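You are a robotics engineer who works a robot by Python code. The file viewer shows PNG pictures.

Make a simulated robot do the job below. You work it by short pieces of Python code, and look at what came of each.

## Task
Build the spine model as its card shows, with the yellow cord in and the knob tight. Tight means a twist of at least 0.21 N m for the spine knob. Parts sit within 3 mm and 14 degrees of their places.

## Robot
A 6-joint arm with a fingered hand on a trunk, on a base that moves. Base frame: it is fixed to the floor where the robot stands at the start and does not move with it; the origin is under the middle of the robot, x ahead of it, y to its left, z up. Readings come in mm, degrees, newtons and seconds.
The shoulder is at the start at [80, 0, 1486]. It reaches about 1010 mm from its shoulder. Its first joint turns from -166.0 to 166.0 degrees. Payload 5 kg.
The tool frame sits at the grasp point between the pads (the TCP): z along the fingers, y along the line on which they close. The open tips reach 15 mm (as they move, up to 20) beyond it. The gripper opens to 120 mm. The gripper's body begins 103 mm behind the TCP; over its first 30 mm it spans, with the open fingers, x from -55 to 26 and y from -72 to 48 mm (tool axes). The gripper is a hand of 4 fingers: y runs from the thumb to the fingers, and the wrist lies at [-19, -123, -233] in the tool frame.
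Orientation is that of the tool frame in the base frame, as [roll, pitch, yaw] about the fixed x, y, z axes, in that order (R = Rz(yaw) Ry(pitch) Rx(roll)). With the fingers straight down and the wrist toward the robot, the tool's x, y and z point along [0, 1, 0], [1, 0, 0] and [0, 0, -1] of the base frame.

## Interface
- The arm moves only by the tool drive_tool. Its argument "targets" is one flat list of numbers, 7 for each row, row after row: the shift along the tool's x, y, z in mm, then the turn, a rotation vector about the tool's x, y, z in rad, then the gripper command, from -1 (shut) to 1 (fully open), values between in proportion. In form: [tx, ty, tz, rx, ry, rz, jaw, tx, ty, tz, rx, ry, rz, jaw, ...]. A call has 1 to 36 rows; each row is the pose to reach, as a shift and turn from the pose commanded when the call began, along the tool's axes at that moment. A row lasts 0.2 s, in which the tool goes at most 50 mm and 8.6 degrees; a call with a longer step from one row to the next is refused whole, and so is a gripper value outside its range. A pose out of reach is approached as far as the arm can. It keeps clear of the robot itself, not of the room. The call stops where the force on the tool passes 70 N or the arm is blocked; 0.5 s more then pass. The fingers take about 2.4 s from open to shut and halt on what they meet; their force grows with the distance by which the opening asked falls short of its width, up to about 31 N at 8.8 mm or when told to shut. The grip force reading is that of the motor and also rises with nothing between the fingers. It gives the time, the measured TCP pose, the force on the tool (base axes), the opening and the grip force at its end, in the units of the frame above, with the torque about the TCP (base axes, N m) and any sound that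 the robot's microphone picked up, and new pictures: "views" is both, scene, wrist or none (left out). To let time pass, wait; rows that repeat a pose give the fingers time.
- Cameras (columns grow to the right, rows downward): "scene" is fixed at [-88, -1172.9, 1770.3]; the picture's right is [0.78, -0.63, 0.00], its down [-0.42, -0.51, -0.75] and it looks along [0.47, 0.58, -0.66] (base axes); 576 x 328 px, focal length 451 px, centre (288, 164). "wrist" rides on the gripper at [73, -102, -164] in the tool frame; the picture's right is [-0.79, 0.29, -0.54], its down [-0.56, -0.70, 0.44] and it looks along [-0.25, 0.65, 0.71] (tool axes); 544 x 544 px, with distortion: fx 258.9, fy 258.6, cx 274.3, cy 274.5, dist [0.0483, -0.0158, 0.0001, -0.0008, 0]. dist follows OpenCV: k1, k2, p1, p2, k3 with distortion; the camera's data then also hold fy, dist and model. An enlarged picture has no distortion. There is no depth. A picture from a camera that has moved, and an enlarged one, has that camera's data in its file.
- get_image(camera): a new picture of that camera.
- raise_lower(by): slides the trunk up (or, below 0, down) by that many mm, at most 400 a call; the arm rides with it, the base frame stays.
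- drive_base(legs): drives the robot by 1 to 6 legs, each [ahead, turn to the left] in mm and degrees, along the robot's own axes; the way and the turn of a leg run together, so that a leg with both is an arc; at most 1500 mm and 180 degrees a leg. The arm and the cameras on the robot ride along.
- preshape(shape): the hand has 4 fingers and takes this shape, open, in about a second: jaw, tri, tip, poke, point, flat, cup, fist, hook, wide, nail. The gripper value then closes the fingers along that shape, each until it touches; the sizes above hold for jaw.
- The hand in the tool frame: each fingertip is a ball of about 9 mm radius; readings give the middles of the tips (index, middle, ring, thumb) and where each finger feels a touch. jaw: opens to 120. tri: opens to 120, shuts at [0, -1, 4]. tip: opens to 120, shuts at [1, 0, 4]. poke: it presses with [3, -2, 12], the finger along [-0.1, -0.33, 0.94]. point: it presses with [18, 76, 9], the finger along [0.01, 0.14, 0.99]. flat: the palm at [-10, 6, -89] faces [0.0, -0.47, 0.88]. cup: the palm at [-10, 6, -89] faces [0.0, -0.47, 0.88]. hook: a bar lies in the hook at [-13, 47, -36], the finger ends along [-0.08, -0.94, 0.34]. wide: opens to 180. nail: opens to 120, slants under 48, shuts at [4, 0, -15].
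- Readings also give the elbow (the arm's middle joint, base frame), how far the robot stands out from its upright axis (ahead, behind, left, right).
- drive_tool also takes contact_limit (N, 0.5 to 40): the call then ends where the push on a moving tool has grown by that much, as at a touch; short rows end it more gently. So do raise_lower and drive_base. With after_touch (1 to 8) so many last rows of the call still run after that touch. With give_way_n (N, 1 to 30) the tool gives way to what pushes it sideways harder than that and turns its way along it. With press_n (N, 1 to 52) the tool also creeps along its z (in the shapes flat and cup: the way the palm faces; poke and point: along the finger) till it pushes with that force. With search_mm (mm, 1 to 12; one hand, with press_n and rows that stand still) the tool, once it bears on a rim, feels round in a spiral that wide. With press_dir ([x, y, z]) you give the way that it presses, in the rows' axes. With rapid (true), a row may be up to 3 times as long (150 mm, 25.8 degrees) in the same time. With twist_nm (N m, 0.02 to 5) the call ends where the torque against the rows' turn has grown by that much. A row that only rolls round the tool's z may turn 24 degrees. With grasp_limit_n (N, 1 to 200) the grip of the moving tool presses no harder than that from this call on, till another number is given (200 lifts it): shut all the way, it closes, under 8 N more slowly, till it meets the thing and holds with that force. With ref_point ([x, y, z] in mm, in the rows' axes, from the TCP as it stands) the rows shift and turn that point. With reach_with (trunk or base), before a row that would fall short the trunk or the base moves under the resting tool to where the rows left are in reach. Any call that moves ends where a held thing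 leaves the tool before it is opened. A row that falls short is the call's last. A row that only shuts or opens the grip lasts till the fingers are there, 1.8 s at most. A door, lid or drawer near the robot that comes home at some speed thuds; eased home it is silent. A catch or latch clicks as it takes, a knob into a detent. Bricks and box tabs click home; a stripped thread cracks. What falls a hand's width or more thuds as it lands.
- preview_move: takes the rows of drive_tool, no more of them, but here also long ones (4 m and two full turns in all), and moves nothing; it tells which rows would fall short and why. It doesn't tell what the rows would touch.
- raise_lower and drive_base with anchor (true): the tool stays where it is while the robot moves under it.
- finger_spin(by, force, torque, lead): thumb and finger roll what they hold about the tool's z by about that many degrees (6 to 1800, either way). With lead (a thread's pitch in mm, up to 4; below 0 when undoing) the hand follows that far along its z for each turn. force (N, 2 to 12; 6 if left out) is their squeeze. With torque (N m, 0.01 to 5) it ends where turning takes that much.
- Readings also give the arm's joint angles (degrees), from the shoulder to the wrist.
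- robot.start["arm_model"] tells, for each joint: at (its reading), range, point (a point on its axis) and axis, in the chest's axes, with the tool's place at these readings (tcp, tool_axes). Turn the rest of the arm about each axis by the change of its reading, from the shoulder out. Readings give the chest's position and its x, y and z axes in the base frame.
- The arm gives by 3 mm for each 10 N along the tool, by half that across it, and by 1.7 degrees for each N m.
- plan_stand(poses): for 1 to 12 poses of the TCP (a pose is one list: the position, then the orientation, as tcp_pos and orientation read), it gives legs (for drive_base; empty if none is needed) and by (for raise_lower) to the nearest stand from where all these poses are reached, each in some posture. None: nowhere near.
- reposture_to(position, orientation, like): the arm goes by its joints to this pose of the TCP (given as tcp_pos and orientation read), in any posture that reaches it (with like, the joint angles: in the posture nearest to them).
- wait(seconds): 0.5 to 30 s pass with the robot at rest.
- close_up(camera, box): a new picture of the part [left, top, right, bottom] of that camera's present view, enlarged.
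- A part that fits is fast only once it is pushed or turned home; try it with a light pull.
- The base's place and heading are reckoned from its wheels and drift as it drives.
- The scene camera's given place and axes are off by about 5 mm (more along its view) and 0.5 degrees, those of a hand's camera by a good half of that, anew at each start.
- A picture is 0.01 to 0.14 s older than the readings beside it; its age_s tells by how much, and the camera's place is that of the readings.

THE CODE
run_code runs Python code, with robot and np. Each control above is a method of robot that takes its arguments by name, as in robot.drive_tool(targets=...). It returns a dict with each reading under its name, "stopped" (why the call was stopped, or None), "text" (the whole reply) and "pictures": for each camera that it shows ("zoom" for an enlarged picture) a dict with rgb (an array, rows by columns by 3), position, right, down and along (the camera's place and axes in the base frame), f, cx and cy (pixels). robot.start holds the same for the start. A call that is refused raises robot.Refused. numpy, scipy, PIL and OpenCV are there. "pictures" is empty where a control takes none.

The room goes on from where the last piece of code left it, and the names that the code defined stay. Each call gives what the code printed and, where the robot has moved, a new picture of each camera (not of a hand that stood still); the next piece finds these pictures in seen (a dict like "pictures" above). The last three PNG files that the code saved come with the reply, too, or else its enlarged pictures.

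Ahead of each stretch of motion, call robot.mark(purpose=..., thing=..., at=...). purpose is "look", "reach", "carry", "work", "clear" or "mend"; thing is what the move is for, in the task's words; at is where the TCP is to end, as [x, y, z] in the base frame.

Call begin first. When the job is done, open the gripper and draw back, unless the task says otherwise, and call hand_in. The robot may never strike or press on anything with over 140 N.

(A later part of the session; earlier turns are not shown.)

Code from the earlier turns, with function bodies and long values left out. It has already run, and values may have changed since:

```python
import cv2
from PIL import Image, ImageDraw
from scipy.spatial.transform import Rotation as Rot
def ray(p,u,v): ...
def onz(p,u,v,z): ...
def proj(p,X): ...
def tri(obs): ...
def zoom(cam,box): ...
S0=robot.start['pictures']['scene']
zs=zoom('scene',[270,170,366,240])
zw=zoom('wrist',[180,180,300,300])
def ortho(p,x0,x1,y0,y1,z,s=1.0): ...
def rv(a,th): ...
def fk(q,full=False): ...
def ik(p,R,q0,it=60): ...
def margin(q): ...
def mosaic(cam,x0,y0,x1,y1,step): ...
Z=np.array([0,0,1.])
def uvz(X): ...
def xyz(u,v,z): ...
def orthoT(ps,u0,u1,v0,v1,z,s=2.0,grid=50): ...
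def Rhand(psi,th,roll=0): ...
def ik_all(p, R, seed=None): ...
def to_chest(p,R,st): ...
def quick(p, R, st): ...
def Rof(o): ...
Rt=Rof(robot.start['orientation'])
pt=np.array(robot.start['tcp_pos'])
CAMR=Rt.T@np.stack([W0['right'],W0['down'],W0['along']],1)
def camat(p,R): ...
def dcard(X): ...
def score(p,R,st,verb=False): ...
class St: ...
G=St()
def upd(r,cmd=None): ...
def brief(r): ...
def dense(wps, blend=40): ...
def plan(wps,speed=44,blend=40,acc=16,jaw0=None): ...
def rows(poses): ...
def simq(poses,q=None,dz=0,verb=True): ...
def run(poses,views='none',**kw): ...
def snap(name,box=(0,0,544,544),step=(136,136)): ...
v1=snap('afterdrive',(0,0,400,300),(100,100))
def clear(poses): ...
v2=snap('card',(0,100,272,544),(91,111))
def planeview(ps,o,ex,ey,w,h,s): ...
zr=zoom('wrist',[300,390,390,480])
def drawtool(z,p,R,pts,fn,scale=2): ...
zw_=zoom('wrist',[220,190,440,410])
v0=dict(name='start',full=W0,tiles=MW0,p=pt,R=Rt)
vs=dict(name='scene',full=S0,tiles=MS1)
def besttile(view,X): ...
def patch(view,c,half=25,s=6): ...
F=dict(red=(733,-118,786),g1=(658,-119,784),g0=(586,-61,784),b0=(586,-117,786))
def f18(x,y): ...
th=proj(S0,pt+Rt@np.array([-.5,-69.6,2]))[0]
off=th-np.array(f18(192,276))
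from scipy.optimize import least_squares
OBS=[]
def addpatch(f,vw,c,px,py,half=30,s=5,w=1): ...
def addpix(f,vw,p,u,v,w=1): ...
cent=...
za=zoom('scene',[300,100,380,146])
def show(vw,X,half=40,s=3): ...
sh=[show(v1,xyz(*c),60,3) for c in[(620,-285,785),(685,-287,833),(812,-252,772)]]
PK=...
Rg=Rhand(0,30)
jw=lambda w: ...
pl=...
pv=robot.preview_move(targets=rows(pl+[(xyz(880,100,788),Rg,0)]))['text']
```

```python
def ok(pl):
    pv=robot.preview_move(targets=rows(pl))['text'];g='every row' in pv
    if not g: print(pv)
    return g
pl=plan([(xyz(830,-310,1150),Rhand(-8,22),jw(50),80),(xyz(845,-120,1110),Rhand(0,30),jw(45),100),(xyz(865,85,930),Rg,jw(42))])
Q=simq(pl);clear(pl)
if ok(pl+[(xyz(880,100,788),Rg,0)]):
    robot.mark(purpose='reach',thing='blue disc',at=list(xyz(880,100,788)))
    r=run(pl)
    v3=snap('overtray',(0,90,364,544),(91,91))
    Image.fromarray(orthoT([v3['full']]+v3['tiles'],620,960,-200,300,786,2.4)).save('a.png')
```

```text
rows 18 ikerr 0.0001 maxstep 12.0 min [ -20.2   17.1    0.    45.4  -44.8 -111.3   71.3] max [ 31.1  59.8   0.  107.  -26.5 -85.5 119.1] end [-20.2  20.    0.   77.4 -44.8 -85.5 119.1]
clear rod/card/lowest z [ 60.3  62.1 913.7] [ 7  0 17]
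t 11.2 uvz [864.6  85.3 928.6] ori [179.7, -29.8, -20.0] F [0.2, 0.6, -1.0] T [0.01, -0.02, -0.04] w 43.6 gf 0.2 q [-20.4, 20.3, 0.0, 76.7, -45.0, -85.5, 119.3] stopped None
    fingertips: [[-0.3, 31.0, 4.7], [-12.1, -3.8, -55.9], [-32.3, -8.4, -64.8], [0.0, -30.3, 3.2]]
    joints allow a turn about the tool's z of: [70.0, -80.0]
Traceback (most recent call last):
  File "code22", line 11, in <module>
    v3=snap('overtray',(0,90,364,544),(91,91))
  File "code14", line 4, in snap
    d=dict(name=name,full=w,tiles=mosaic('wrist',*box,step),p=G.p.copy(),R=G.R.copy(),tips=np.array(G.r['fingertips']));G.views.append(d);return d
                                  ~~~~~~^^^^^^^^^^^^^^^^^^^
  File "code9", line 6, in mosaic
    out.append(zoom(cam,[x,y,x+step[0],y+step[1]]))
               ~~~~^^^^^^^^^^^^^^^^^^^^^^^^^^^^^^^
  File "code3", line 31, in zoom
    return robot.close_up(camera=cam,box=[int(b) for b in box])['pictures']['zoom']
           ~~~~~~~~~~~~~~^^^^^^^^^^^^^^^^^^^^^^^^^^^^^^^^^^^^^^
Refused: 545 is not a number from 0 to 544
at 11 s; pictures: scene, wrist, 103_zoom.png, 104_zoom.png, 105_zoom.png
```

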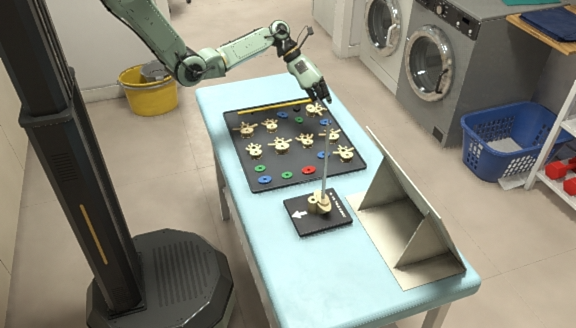

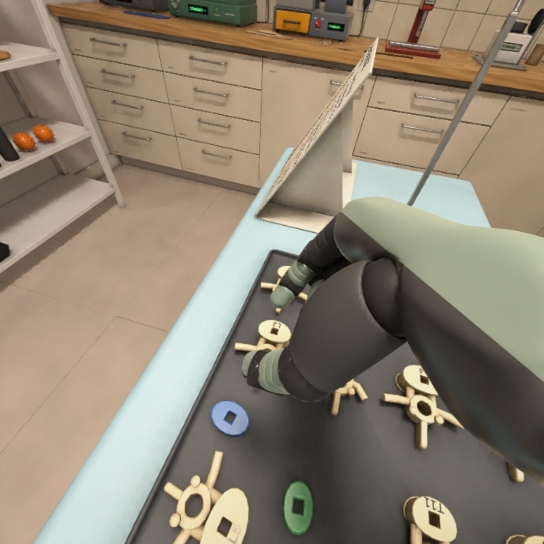

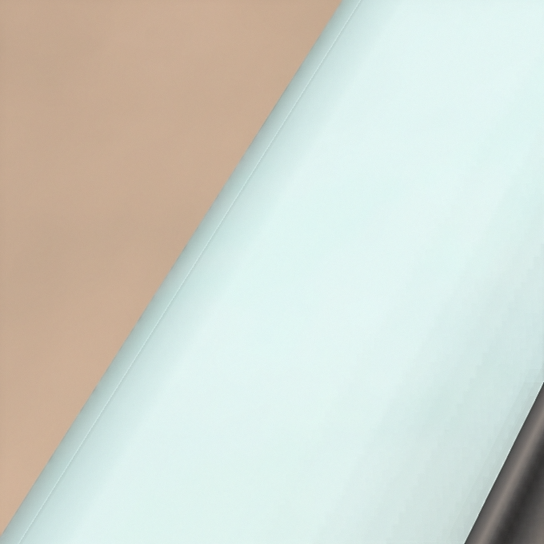

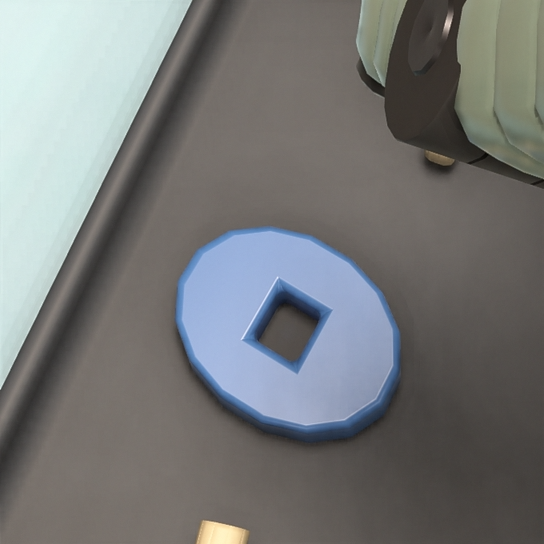

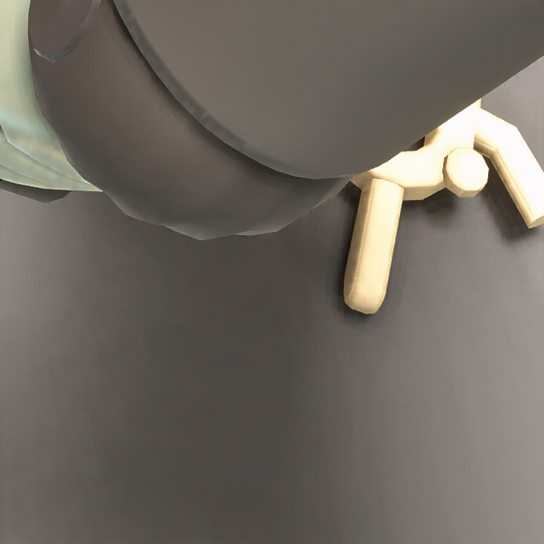

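```python
def mosaic(cam,x0,y0,x1,y1,step):
    out=[];W,H=(544,544) if cam=='wrist' else (576,328)
    for y in range(y0,y1,step[1]):
        for x in range(x0,x1,step[0]):
            x_,y_=max(0,min(x,W-step[0])),max(0,min(y,H-step[1]))
            out.append(zoom(cam,[x_,y_,x_+step[0],y_+step[1]]))
    return out
v3=snap('overtray',(140,272,504,544),(91,91))
v3['tiles']+=[zoom('wrist',[453,0,544,91]),zoom('wrist',[330,20,421,111]),zoom('wrist',[230,150,321,241])]
F.update(b2=(885,108,786),g2=(797,150,784),L5=(860,190,803),L4=(688,10,803),T11=(688,130,801),L2=(876,5,803),T10=(780,3,800),L1=(878,-102,802),b1=(808,-66,786))
names=['b2','g2','L5','L4','T11','L2']
Image.fromarray(np.vstack([np.hstack([patch(vw,F[n],30,4) for n in names]) for vw in (vs,v0,v3)]+[np.hstack([patch(vw,F[n],30,4) for vw,n in[(vs,'L1'),(v0,'L1'),(v1,'L1'),(vs,'b1'),(v0,'b1'),(v1,'b1')]])])).save('a.png')
Image.fromarray(np.hstack([t['rgb'] for t in v3['tiles'][-3:]])).save('b.png')
Image.fromarray(orthoT([v3['full']]+v3['tiles'],620,960,-50,300,800,3)).save('c.png')
```

```text
at 11 s; pictures: a.png, b.png, c.png
```

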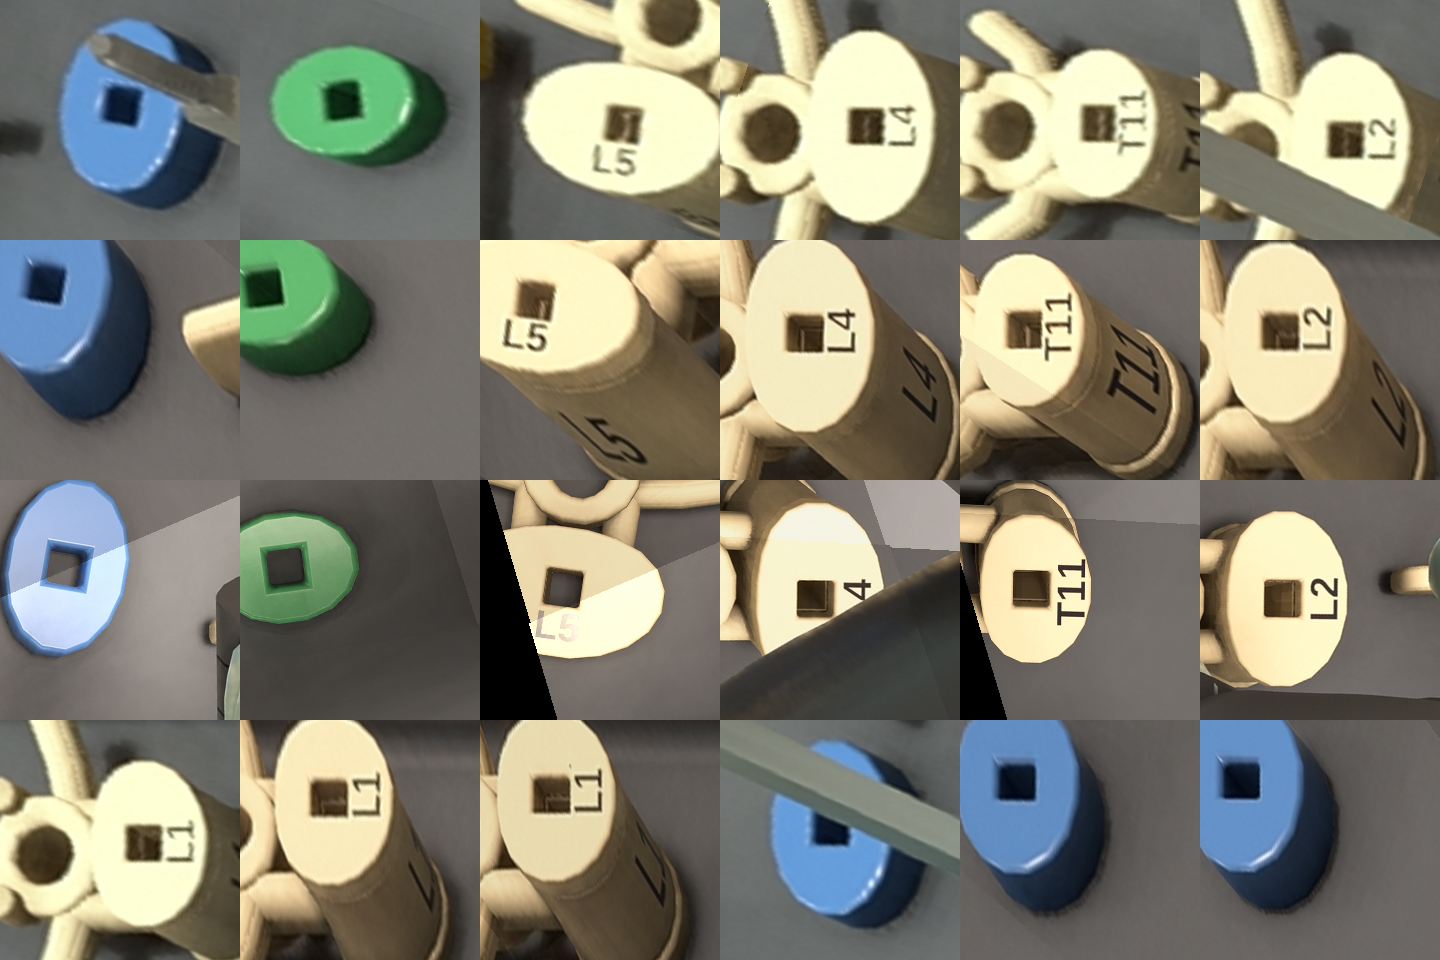

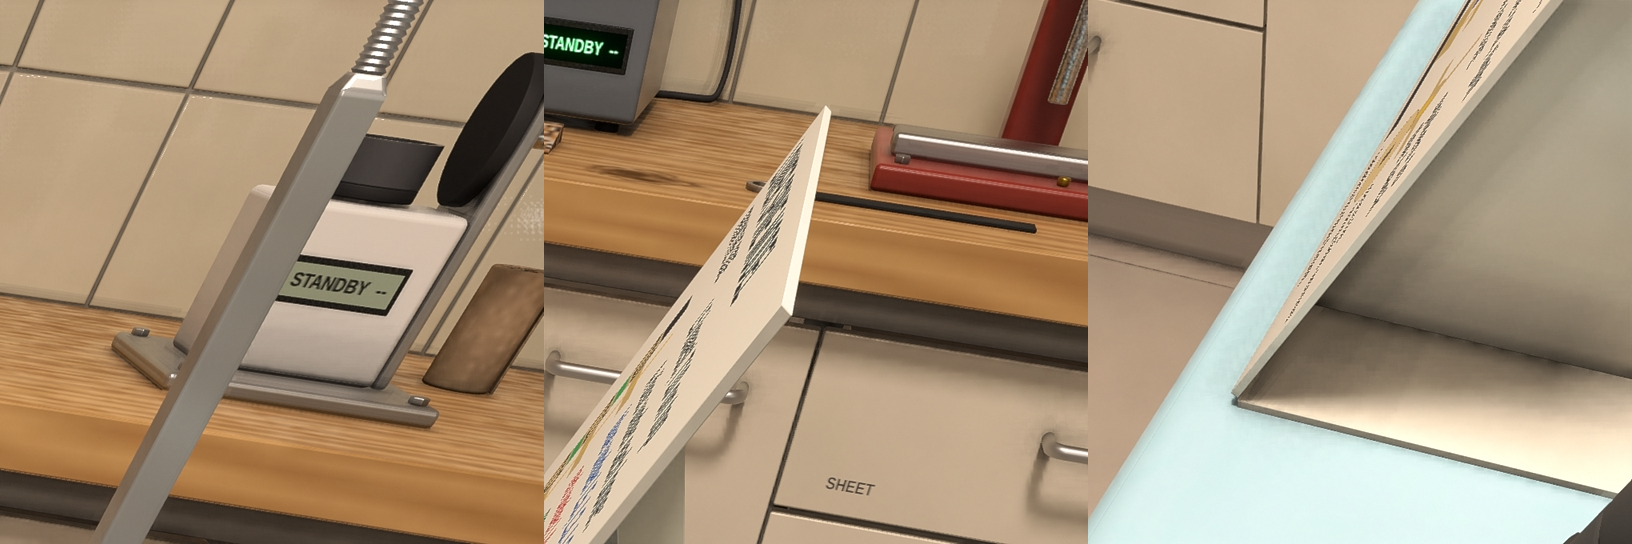

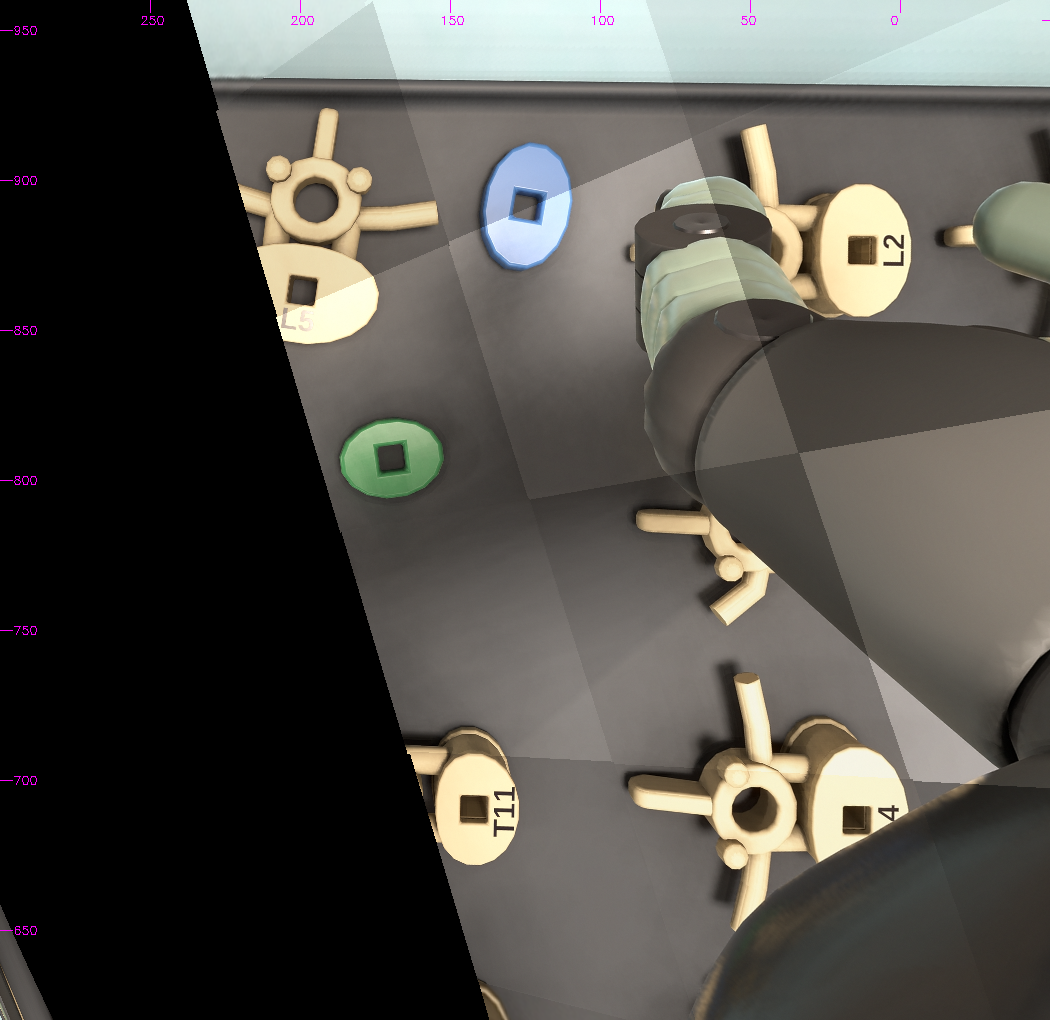

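```python
cc={vs['name']:[(121,106),(342,101),(622,124),(866,127),(1099,124),(1345,140)],'start':[(44,284),(263,287),(535,300),(805,333),(1024,329),(1280,331)],'overtray':[(68,566),(285,567),(564,587),(815,599),(1031,589),(1282,598)]}
for i,vw in enumerate((vs,v0,v3)):
    for j,(x,y) in enumerate(cc[vw['name']]): addpatch(names[j],vw,F[names[j]],x-240*j,y-240*i,30,4)
for j,(vw,n,x,y) in enumerate([(vs,'L1',143,843),(v0,'L1',329,797),(v1,'L1',551,794),(None,0,0,0),(v0,'b1',1014,779),(v1,'b1',1238,778)]):
    if vw: addpatch(n,vw,F[n],x-240*j,y-720,30,4)
addpix('rodsh',v3,v3['tiles'][-3],369,72);addpix('rodsh',v2,zr,378,306);addpix('rodsh',vs,za,413/2,350/2,.5)
addpix('ctf',v3,v3['tiles'][-2],239,305);addpix('ctf',v2,v2['tiles'][11],131,510)
G.cal=np.zeros(15)
def fixray(vw,d,x):
    o=np.array(vw['full']['position'],float)
    if vw['name']=='scene': return o+x[6:9],Rot.from_rotvec(np.radians(x[9:12])).apply(d)
    R=vw['R'];o=o+R@x[0:3];d=R@Rot.from_rotvec(np.radians(x[3:6])).apply(R.T@d)
    if vw['name']=='start':
        Rz=rv(Z,np.radians(x[14]));o=Rz@o+np.array([x[12],x[13],0]);d=Rz@d
    return o,d
def ba(verb=True):
    fs=sorted({o[0] for o in OBS if sum(p[0]==o[0] for p in OBS)>1});ob=[o for o in OBS if o[0] in fs]
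    vws=[];[vws.append(o[1]) for o in ob if o[1]['name']!='scene' and not any(o[1] is w for w in vws)]
    X0=[]
    for f in fs:
        A=np.eye(3)*1e-6;b=np.zeros(3)
        for g,vw,d,w in ob:
            if g==f: o,dd=fixray(vw,d,G.cal);M=np.eye(3)-np.outer(dd,dd);A+=M;b+=M@o
        X0.append(np.linalg.solve(A,b))
    sig=np.array([3,3,3,.3,.3,.3,5,5,5,.5,.5,.5,8,8,.8]);nf=len(fs)
    def res(x,raw=False):
        r=[]
        for f,vw,d,w in ob:
            o,dd=fixray(vw,d,x);X=x[15+3*fs.index(f):18+3*fs.index(f)]
            k=[i for i,q in enumerate(vws) if q is vw]
            if k: e=x[15+3*nf+6*k[0]:21+3*nf+6*k[0]];o=o+e[:3];dd=dd+np.cross(np.radians(e[3:]),dd)
            e=(X-o)-dd*((X-o)@dd);r.append(e if raw else e*w/(np.linalg.norm(X-o)*(0.0003 if vw['name']=='scene' else 0.0006)))
        if raw: return np.array(r)
        return np.r_[np.ravel(r),x[:15]/sig,(x[15+3*nf:].reshape(-1,6)/np.array([.15,.15,.15,.04,.04,.04])).ravel()]
    s=least_squares(res,np.r_[G.cal,np.ravel(X0),np.zeros(6*len(vws))],loss='soft_l1',f_scale=2);G.cal=s.x[:15]
    cov=np.linalg.inv(s.jac.T@s.jac);sd=np.sqrt(np.diag(cov))
    G.F={f:s.x[15+3*i:18+3*i] for i,f in enumerate(fs)}
    print('cal',np.round(G.cal,2).tolist());print('sd',np.round(sd[:15],2).tolist(),'cost',round(s.cost,1),len(ob))
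    e=np.linalg.norm(res(s.x,True),axis=1)
    if verb:
        for i,f in enumerate(fs): print(f,uvz(G.F[f]),sd[15+3*i:18+3*i],[(o[1]['name'][:5],round(float(x),1)) for o,x in zip(ob,e) if o[0]==f])
        print('view corr',np.round(s.x[15+3*nf:].reshape(-1,6),2).tolist())
ba()
```

```text
cal [0.07, 0.39, 0.88, 0.27, -0.14, -0.06, -2.67, 1.08, 7.17, -0.02, -0.24, 0.11, -0.67, -1.76, 0.4]
sd [0.93, 0.85, 2.23, 0.06, 0.06, 0.13, 2.43, 2.0, 2.79, 0.07, 0.11, 0.13, 1.21, 1.34, 0.1] cost 6.7 51
L1 [883.  -93.2 801. ] [1.7 0.9 2.5] [('scene', 0.1), ('start', 0.2), ('after', 0.2)]
L2 [876.8  15.2 801.5] [1.4 0.9 2.2] [('scene', 0.1), ('start', 0.2), ('overt', 0.0)]
L4 [689.1  16.8 803. ] [1.4 0.7 2.2] [('scene', 0.2), ('start', 0.3), ('overt', 0.0)]
L5 [862.8 199.6 804.2] [1.8 0.9 2.2] [('scene', 0.1), ('start', 0.3), ('overt', 0.0)]
T11 [690.1 142.2 799.5] [1.6 0.8 2.1] [('scene', 0.1), ('start', 0.2), ('overt', 0.0)]
arrow [ 619.5 -288.3  790.8] [1.2 0.7 2.6] [('scene', 0.0), ('start', 0.0)]
b0 [ 589.6 -108.4  788.3] [1.3 0.9 2.4] [('scene', 0.1), ('start', 0.1), ('card', 0.2)]
b1 [814.2 -51.8 788.1] [8.8 2.5 6.2] [('start', 0.1), ('after', 0.1)]
b2 [893.  122.3 787.1] [1.7 1.  2.2] [('scene', 0.1), ('start', 0.6), ('overt', 0.1)]
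cardc [ 807.4 -248.   773.3] [1.4 0.7 2.6] [('scene', 0.5), ('start', 0.4)]
ctf [ 849.9 -247.4 1036.2] [0.9 0.9 2. ] [('overt', 0.0), ('card', 0.0)]
g0 [589.8 -50.9 786.6] [1.4 1.  2.4] [('scene', 0.2), ('start', 0.2), ('card', 0.0)]
g1 [ 664.3 -108.8  785.9] [1.2 0.9 2.3] [('scene', 0.1), ('start', 0.2), ('after', 0.2), ('card', 0.0)]
g2 [805.2 169.4 784.7] [1.7 0.9 2.2] [('scene', 0.0), ('start', 0.2), ('overt', 0.0)]
red [ 739.  -109.4  788.1] [1.2 0.8 2.3] [('scene', 0.3), ('start', 0.1), ('after', 0.1), ('card', 0.1)]
rodsh [ 715.  -286.9 1100.3] [1.  0.7 2.1] [('overt', 0.1), ('card', 0.0), ('scene', 0.4)]
rodtop [ 714.6 -287.2 1113.3] [1.1 0.9 2.1] [('card', 0.0), ('scene', 0.1)]
tube [ 683.9 -286.5  838.2] [1.2 0.6 2.5] [('scene', 0.1), ('start', 0.1), ('after', 0.1)]
view corr [[-0.0, -0.0, 0.0, -0.0, -0.0, 0.0], [0.0, 0.0, 0.01, 0.0, -0.01, -0.01], [0.01, 0.0, -0.01, 0.01, -0.01, -0.01], [-0.01, -0.0, -0.0, -0.01, 0.0, 0.01]]
at 11 s; pictures: none, as the robot has not moved
```

```python
def cal(t,R=None,scene=False):
    t=dict(t);x=G.cal
    if scene: Q=Rot.from_rotvec(np.radians(x[9:12])).as_matrix();t['position']=t['position']+x[6:9]
    else:
        R=G.R if R is None else R;Q=R@Rot.from_rotvec(np.radians(x[3:6])).as_matrix()@R.T;t['position']=t['position']+R@x[:3]
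    for k in('right','down','along'): t[k]=Q@t[k]
    return t
def calview(vw):
    sc=vw['name']=='scene';return dict(vw,full=cal(vw['full'],vw.get('R'),sc),tiles=[cal(t,vw.get('R'),sc) for t in vw['tiles']])
def zat(X,size=91,cam='wrist'):
    c=camat(G.p,G.R) if cam=='wrist' else cal(S0,scene=True);uv=proj(c,X)[0]
    if cam=='wrist':
        x,y=np.clip(np.round(uv-size/2),0,544-size);return cal(zoom('wrist',[x,y,x+size,y+size]))
    h=int(size*328/576);x=np.clip(round(uv[0]-size/2),0,576-size);y=np.clip(round(uv[1]-h/2),0,328-h)
    return cal(zoom('scene',[x,y,x+size,y+h]),scene=True)
z1=zat(G.p+G.R@np.array([0,10,4]),130);drawtool(z1,G.p,G.R,G.r['fingertips'],'a.png')
z2=zat(G.p,96,'scene');drawtool(z2,G.p,G.R,G.r['fingertips'],'b.png')
z3=zat(G.F['b2']);c=uvz(G.F['b2']);Image.fromarray(orthoT(z3,c[0]-30,c[0]+30,c[1]-30,c[1]+30,c[2],12,10)).save('c.png')
```

```text
at 11 s; pictures: a.png, b.png, c.png
```

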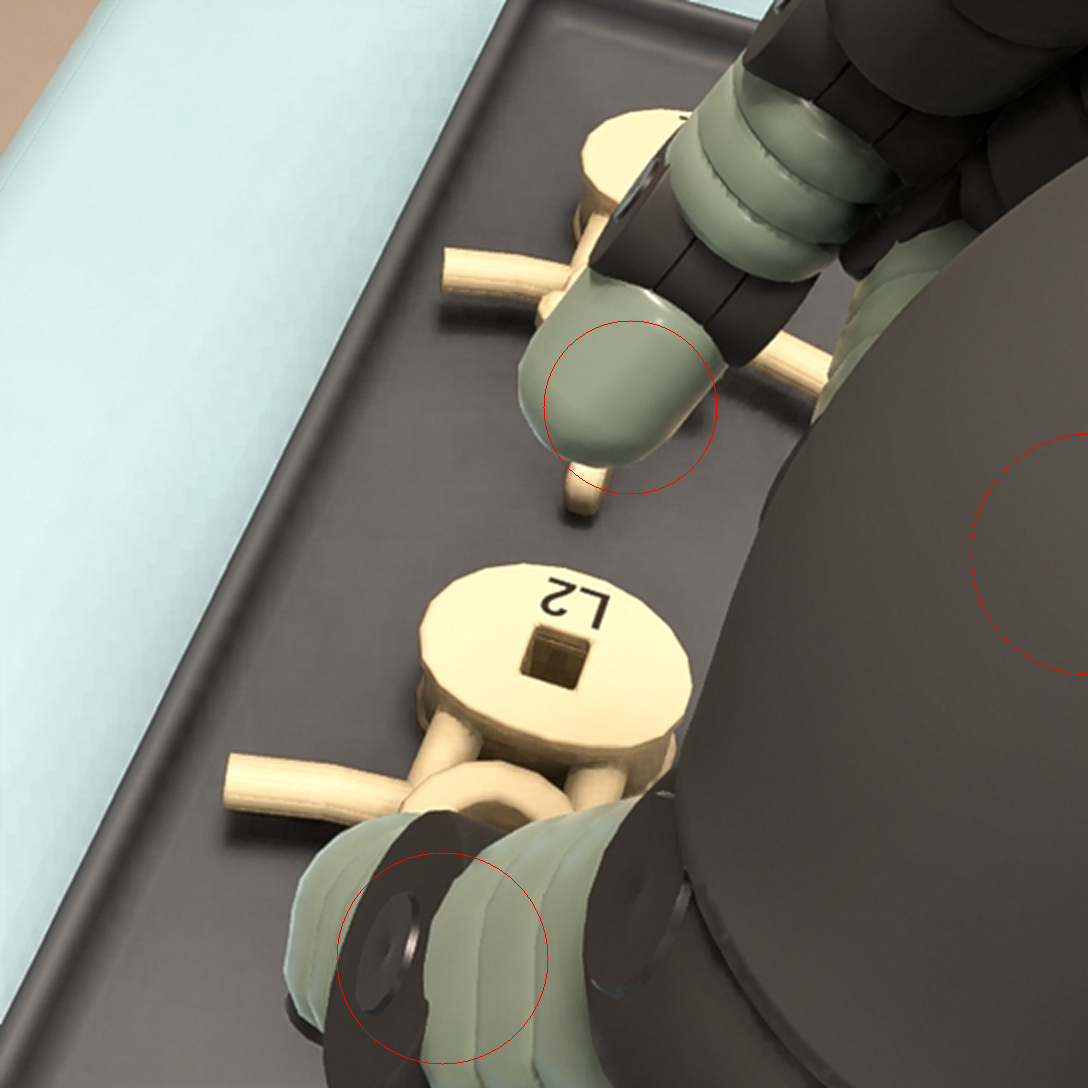

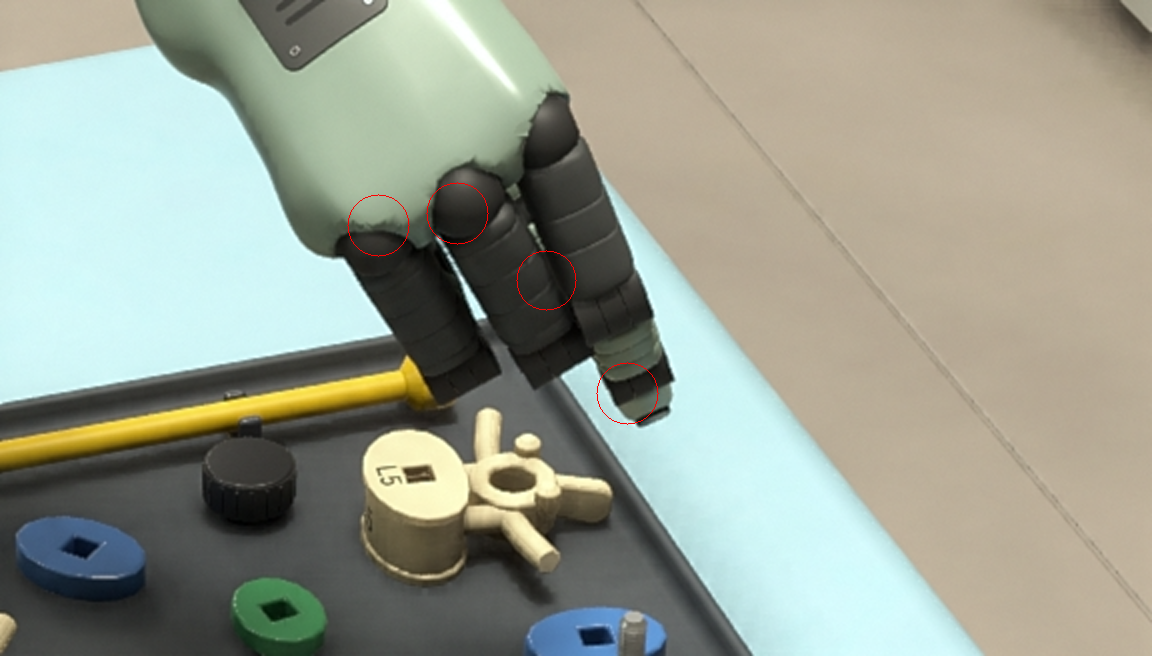

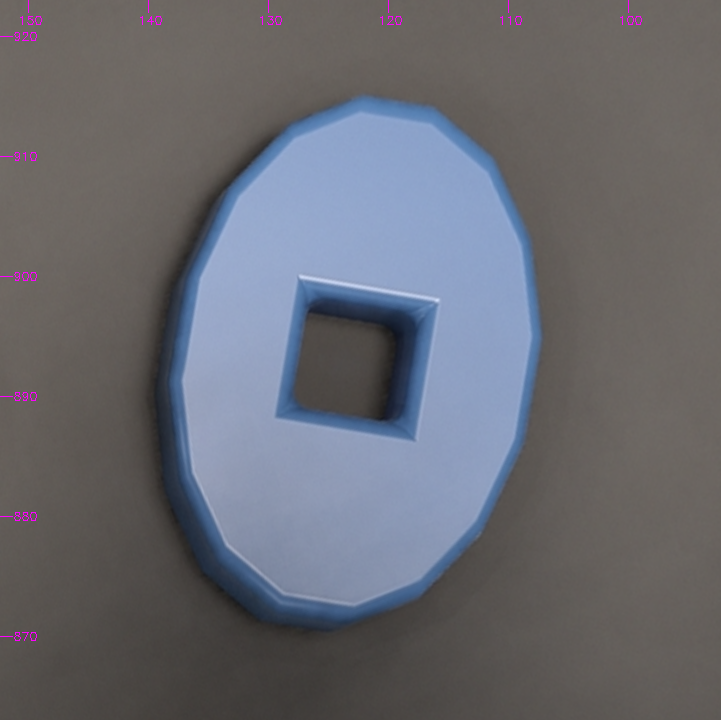

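```python
def tooltile(z,p,R,c,half=22,s=10):
    # view along the camera ray through tool point c, in mm at that point's distance
    X=p+R@np.array(c);d=X-z['position'];d/=np.linalg.norm(d)
    ex=-R[:,0]-d*(-R[:,0]@d);ex/=np.linalg.norm(ex);ey=np.cross(d,ex)
    im=planeview([z],X-half*ex-half*ey,ex,ey,2*half,2*half,s)
    cv2.circle(im,(half*s,half*s),9*s,(255,0,0),1);cv2.drawMarker(im,(half*s,half*s),(255,0,0),0,10,1);return im
a=[tooltile(cal(zw_,v2['R']),v2['p'],v2['R'],v2['tips'][i]) for i in(0,3)];b=[tooltile(z1,G.p,G.R,G.r['fingertips'][i]) for i in(0,3)]
t1=besttile(v1,v1['p']+v1['R']@v1['tips'][0])
c_=[tooltile(cal(t1,v1['R']),v1['p'],v1['R'],v1['tips'][0]),tooltile(cal(v1['full'],v1['R']),v1['p'],v1['R'],v1['tips'][3])]
Image.fromarray(np.vstack([np.hstack([c_[i],a[i],b[i]]) for i in(0,1)])).save('a.png')
print(v1['tips'][[0,3]],v2['tips'][[0,3]],np.array(G.r['fingertips'])[[0,3]])
```

```text
[[ -0.7  63.4   5. ]
 [ -0.5 -69.6   2. ]] [[  0.3  38.6   5.9]
 [ -1.1 -39.5   4.1]] [[ -0.3  31.    4.7]
 [  0.  -30.3   3.2]]
at 11 s; pictures: a.png
```

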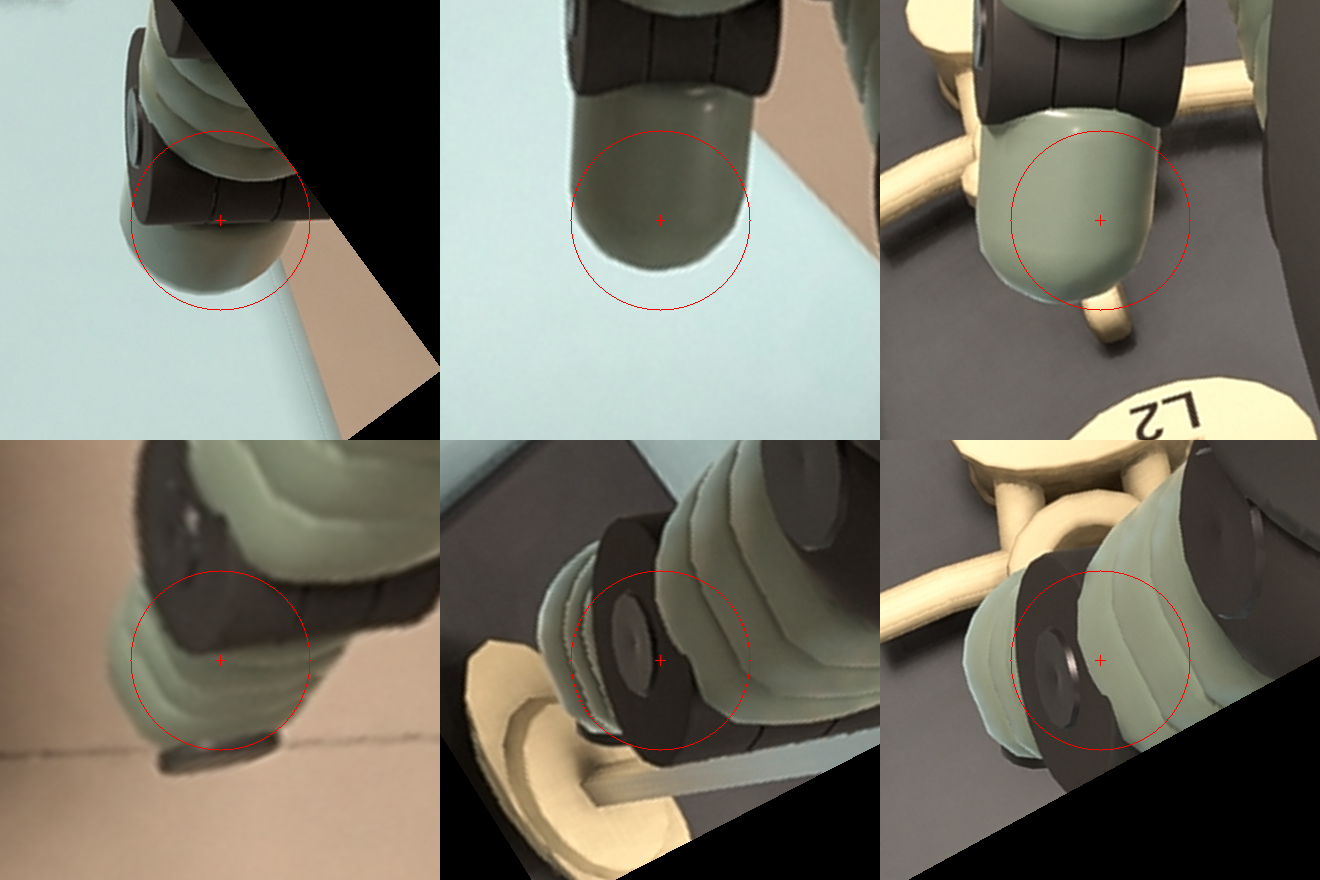

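```python
for vw in (v0,v1,v2,v3):
    for t in (vw['full'],vw['tiles'][0],vw['tiles'][-1]):
        C=np.stack([t['right'],t['down'],t['along']],1)
        print(vw['name'],np.round(vw['R'].T@(t['position']-vw['p']),2).tolist(),np.round(np.degrees(Rot.from_matrix(vw['R'].T@C@CAMR.T).as_rotvec()),2).tolist(),t.get('age_s'))
t=z1;print(G.R.T@(t['position']-G.p))
print(robot.get_image(camera='wrist')['text'])
print(robot.close_up(camera='wrist',box=[200,250,330,380])['text'])
```

```text
start [72.3, -103.4, -164.7] [-0.0, 0.0, -0.0] 0.043
start [72.4, -103.6, -164.7] [-0.02, -0.02, 0.03] 0.04
start [72.4, -103.6, -164.7] [-0.02, -0.02, 0.03] 0.04
afterdrive [73.11, -102.18, -163.07] [-0.08, -0.15, -0.07] 0.013
afterdrive [73.11, -102.18, -163.07] [-0.08, -0.15, -0.07] 0.013
afterdrive [73.11, -102.18, -163.07] [-0.08, -0.15, -0.07] 0.013
card [74.4, -100.99, -166.32] [0.03, -0.24, -0.15] 0.041
card [74.4, -100.99, -166.32] [0.03, -0.24, -0.15] 0.041
card [74.4, -100.99, -166.32] [0.03, -0.24, -0.15] 0.041
overtray [75.19, -101.13, -162.83] [-0.08, 0.09, 0.02] 0.017
overtray [75.19, -101.13, -162.83] [-0.08, 0.09, 0.02] 0.017
overtray [75.19, -101.13, -162.83] [-0.08, 0.09, 0.02] 0.017
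[  75.3 -100.7 -161.9]
taken
4.20 times; it has an f, cx and cy of its own
at 11 s; pictures: 127_zoom.png
```

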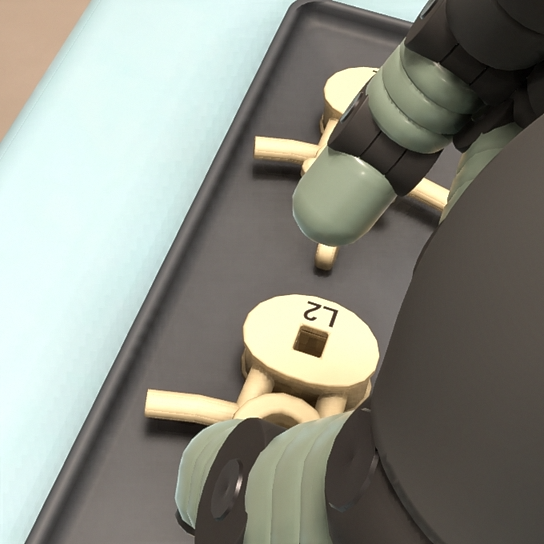

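```python
CAMp=np.array([73.,-102.,-164.])
CAMR=Rot.from_rotvec(np.radians([-.03,-.07,-.05])).as_matrix()@CAMR
u_,s_,vt_=np.linalg.svd(CAMR);CAMR=u_@vt_
def toolpose(t):
    # tool pose as the (uncorrected) camera data give it
    C=np.stack([t['right'],t['down'],t['along']],1);u_,s_,vt_=np.linalg.svd(C@CAMR.T);R=u_@vt_
    return t['position']-R@CAMp,R
def now():
    w=robot.get_image(camera='wrist')['pictures']['wrist'];G.tp,G.tR=toolpose(w)
    print('cmd',uvz(G.cmd[0]),'read',uvz(G.p),'cam',uvz(G.tp),'rot cam-cmd',np.round(uvz(np.degrees(Rot.from_matrix(G.tR@G.cmd[1].T).as_rotvec())),2).tolist());return w
now()
Rg=Rhand(-9.5,30);tipo=np.array([0,0,4.])
pg=xyz(893,122.4,788)-Rg@tipo
pl=plan([(pg+Z*40,Rg,jw(42),25),(pg+Z*16,Rg,jw(42))],speed=35,acc=12)
simq(pl)
if ok(pl+[(pg,Rg,0)]):
    r=run(pl,views='wrist');print(uvz(toolpose(r['pictures']['wrist'])[0]));now()
    z1=zat(G.p+G.R@np.array([0,0,10]),130);drawtool(z1,G.tp,G.tR,G.r['fingertips'],'a.png')
    Image.fromarray(orthoT(z1,c[0]-40,c[0]+40,c[1]-40,c[1]+40,c[2],9,10)).save('b.png')
    z2=zat(G.p,96,'scene');drawtool(z2,G.tp,G.tR,G.r['fingertips'],'c.png')
```

```text
cmd [865.  85. 930.] read [864.6  85.3 928.6] cam [867.5  84.3 928.7] rot cam-cmd [-0.27, 0.04, 0.06]
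rows 6 ikerr 0.0592 maxstep 18.2 min [-24.1  21.1   0.   10.3 -51.1 -84.9 121.9] max [-20.8  45.5   0.   73.9 -45.2 -66.7 159.4] end [-24.1  45.5   0.   10.3 -51.1 -66.7 159.4]
would fall short: row 5, 6, 7 (row 5: the arm is stretched; short by 6.0 mm and 0.0 degrees; the last pose is in reach with the trunk moved by -150.0 mm; with reach_with the robot looks for a place from which the rows are in reach)
fingertips at the last pose, as now bent (base frame): [[865.0, -223.0, 786.0], [848.0, -171.0, 832.0], [829.0, -157.0, 830.0], [895.0, -169.0, 787.0]]
at 11 s; pictures: scene, wrist
```

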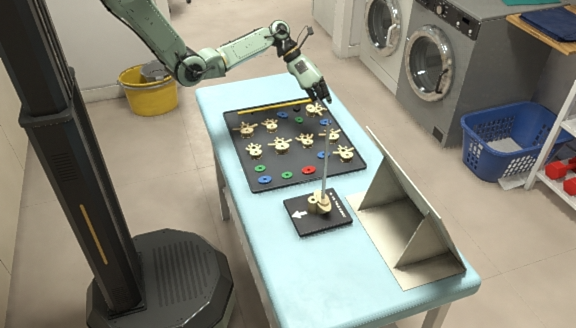

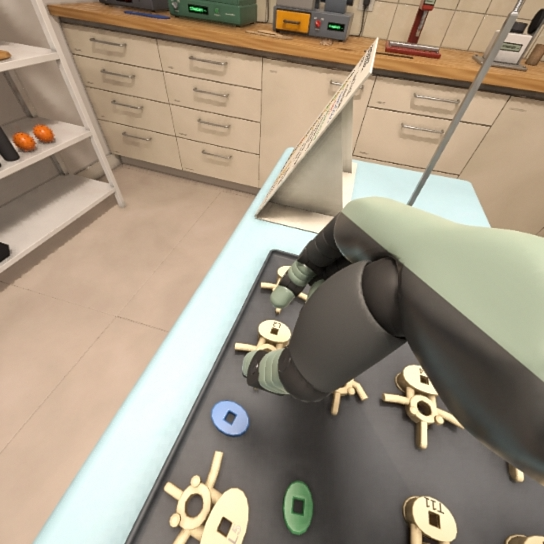

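```python
def trunk(by,**kw):
    c0=G.cmd;z0=G.cp[2];r=robot.raise_lower(by=by,**kw);upd(r)
    if not kw: G.cmd=(c0[0]+Z*(G.cp[2]-z0),c0[1])
    brief(r);print('chest',uvz(G.cp));return r
robot.mark(purpose='reach',thing='blue disc',at=list(pg))
trunk(-65)
pl=plan([(pg+Z*40,Rg,jw(42),25),(pg+Z*16,Rg,jw(42))],speed=35,acc=12)
simq(pl)
if ok(pl+[(pg,Rg,0)]):
    r=run(pl,views='wrist');print(uvz(toolpose(r['pictures']['wrist'])[0]));now()
    z1=zat(G.p+G.R@np.array([0,0,10]),130);drawtool(z1,G.tp,G.tR,G.r['fingertips'],'a.png')
    Image.fromarray(orthoT(z1,c[0]-40,c[0]+40,c[1]-40,c[1]+40,c[2],9,10)).save('b.png')
    z2=zat(G.p,96,'scene');drawtool(z2,G.tp,G.tR,G.r['fingertips'],'c.png')
```

```text
t 12.5 uvz [867.   85.6 864. ] ori [179.8, -29.7, -20.1] F [1.2, -0.5, 0.3] T [0.01, 0.0, -0.01] w 43.6 gf 0.0 q [-20.3, 20.4, 0.0, 76.7, -44.8, -85.4, 119.1] stopped None
    fingertips: [[-0.3, 31.0, 4.7], [-12.2, -5.4, -55.7], [-32.3, -8.4, -64.8], [0.0, -30.3, 3.2]]
chest [ 163.5   29.6 1421.3]
rows 5 ikerr 0.0 maxstep 12.3 min [-24.   21.9   0.   43.9 -46.9 -86.  122. ] max [-20.9  34.3   0.   73.5 -45.2 -81.7 142.2] end [-24.   34.3   0.   43.9 -46.9 -81.7 142.2]
t 13.9 uvz [891.9 121.7 806.1] ori [179.9, -29.9, -29.9] F [-0.6, 0.4, 0.3] T [-0.02, 0.03, -0.04] w 43.6 gf 0.1 q [-23.9, 34.3, 0.0, 43.6, -46.9, -81.5, 142.3] stopped None
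    fingertips: [[-0.3, 31.0, 4.7], [-11.0, -4.7, -56.3], [-32.3, -8.4, -64.8], [0.0, -30.3, 3.2]]
    joints allow a turn about the tool's z of: [40.0, -100.0]
[892.6 120.5 805.6]
cmd [891.  122.7 807.5] read [891.9 121.7 806.1] cam [892.6 120.5 805.6] rot cam-cmd [-0.04, 0.05, -0.06]
at 14 s; pictures: scene, wrist, a.png, b.png, c.png
```

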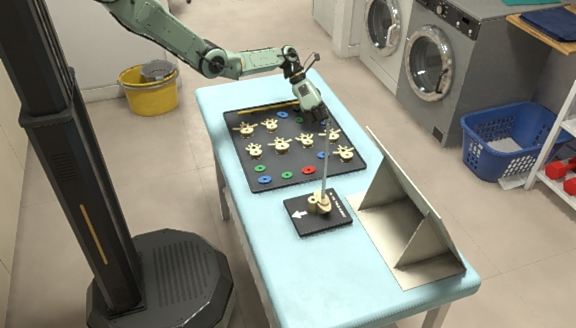

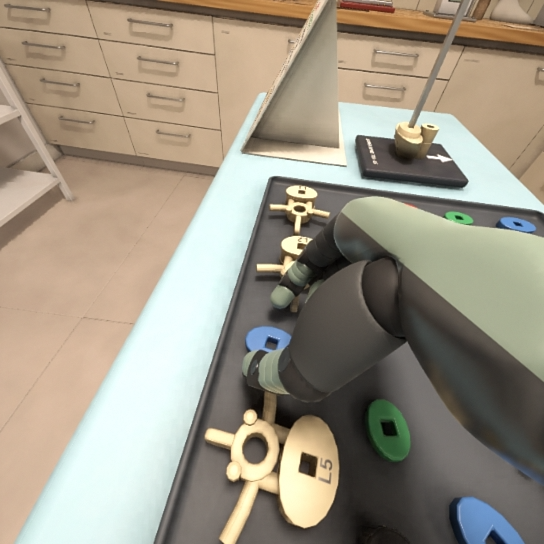

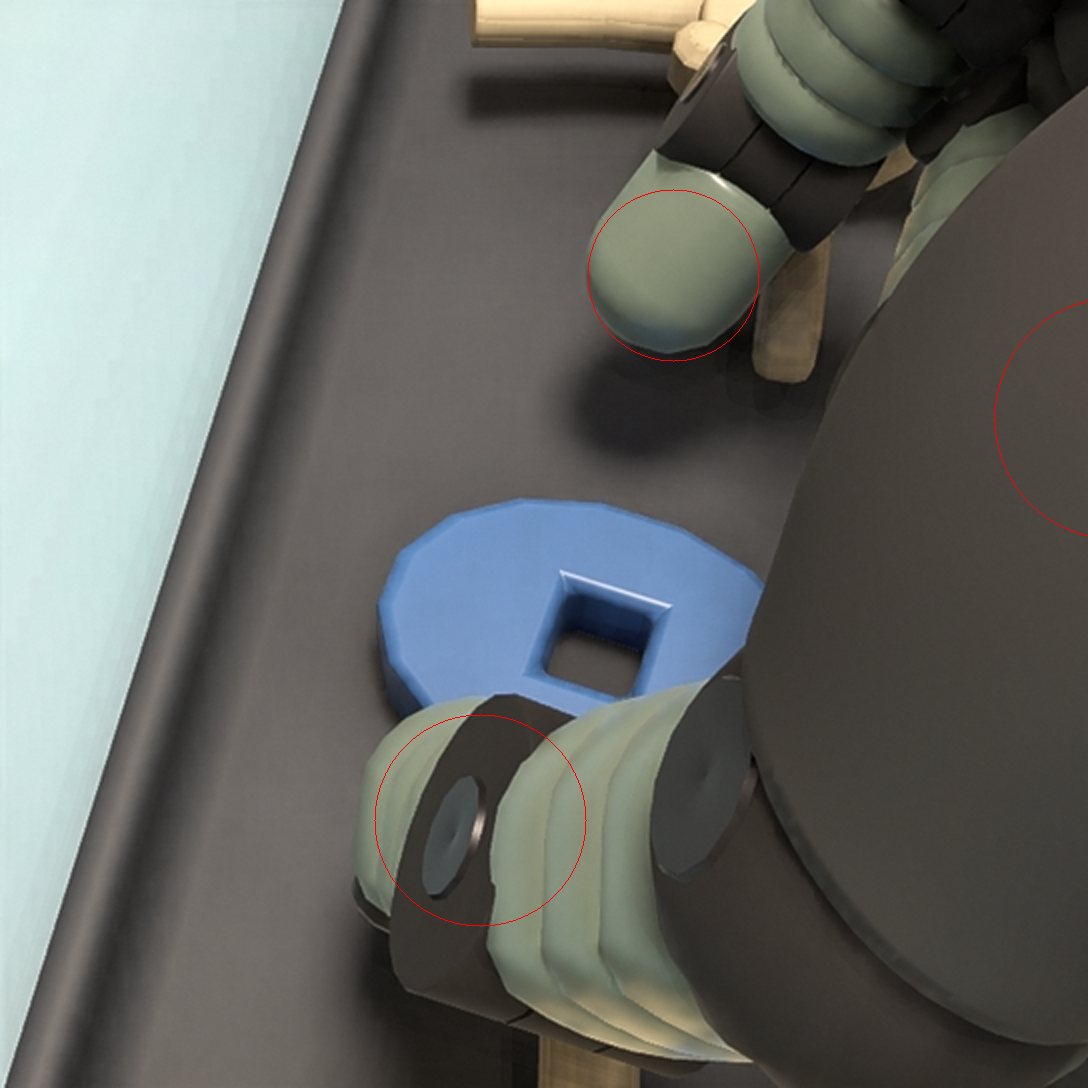

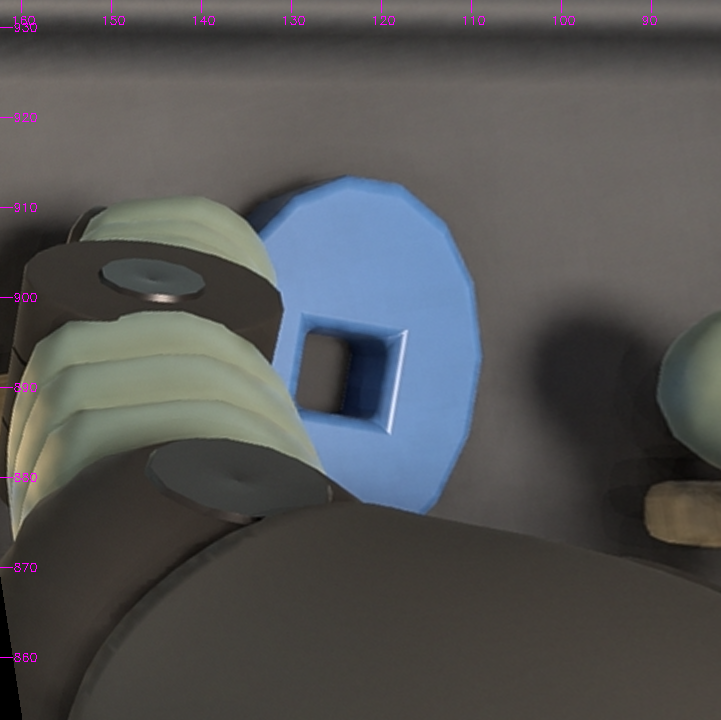

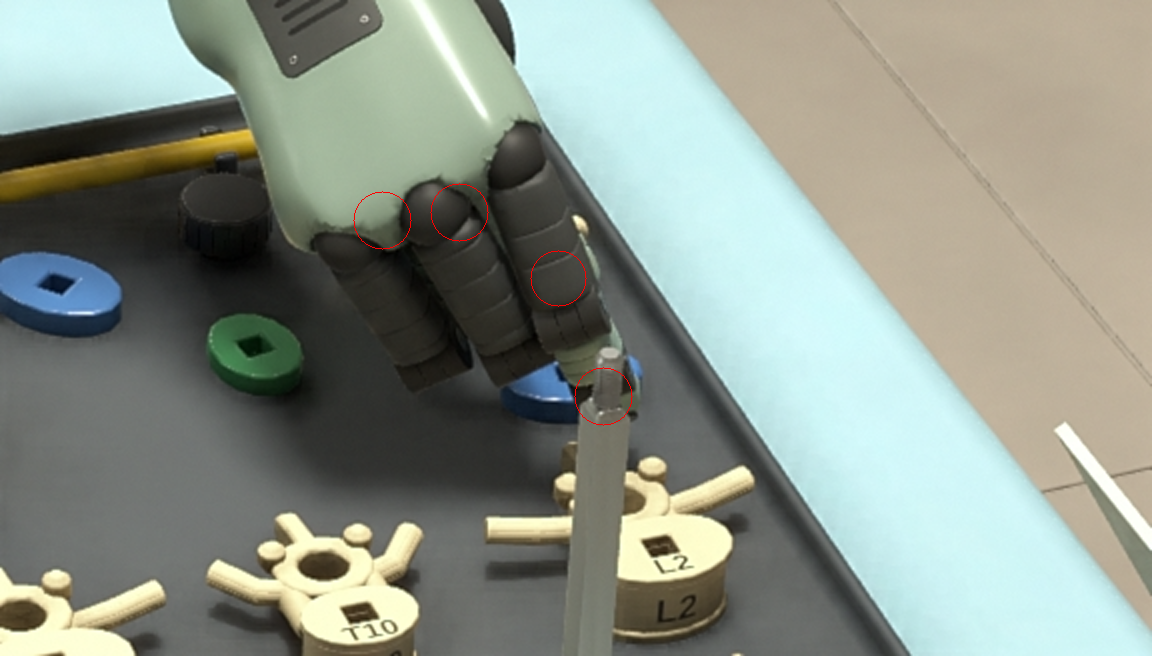

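```python
v4=snap('pre1',(180,330,450,544),(91,91));v4['R']=G.tR
for vw in (v0,v1,v2,v3): vw['R']=toolpose(vw['full'])[1]
a=orthoT([calview(v3)['full']]+calview(v3)['tiles'],790,940,100,260,804.2,5,10);b=orthoT([calview(v4)['full']]+calview(v4)['tiles'],790,940,100,260,804.2,5,10)
Image.fromarray(np.hstack([a,b])).save('a.png')
Image.fromarray(np.hstack([orthoT(calview(vs)['tiles'],790,940,100,290,z,4,10) for z in (804.2,795)])).save('b.png')
print(G.r['text'])
```

```text
time_s: 13.9
tcp_pos: [878.7, -195.3, 806.1]
orientation: [179.9, -29.9, -29.9]
contact_force: [-0.6, 0.4, 0.3]
ft_torque: [-0.02, 0.03, -0.04]
width: 43.6
gripper_force: 0.1
shape: tip
fingertips: [[-0.3, 31.0, 4.7], [-11.0, -4.7, -56.3], [-32.3, -8.4, -64.8], [0.0, -30.3, 3.2]]
joint angles: [-23.9, 34.3, 0.0, 43.6, -46.9, -81.5, 142.3]
elbow: [501.6, -45.0, 1105.2]
joints allow a turn about the tool's z of: [40.0, -100.0]
trunk travel left (down, up): [-700.0, 140.0]
robot x, y, heading: [162.3, -34.7, -21.0]
stands out: [749.0, 296.0, 338.0, 338.0]
chest position: [163.6, -29.1, 1421.3]
chest axes: [[0.9368, -0.3498, 0.0], [0.3498, 0.9368, 0.0001], [0.0, -0.0001, 1.0]]
at 14 s; pictures: a.png, b.png
```

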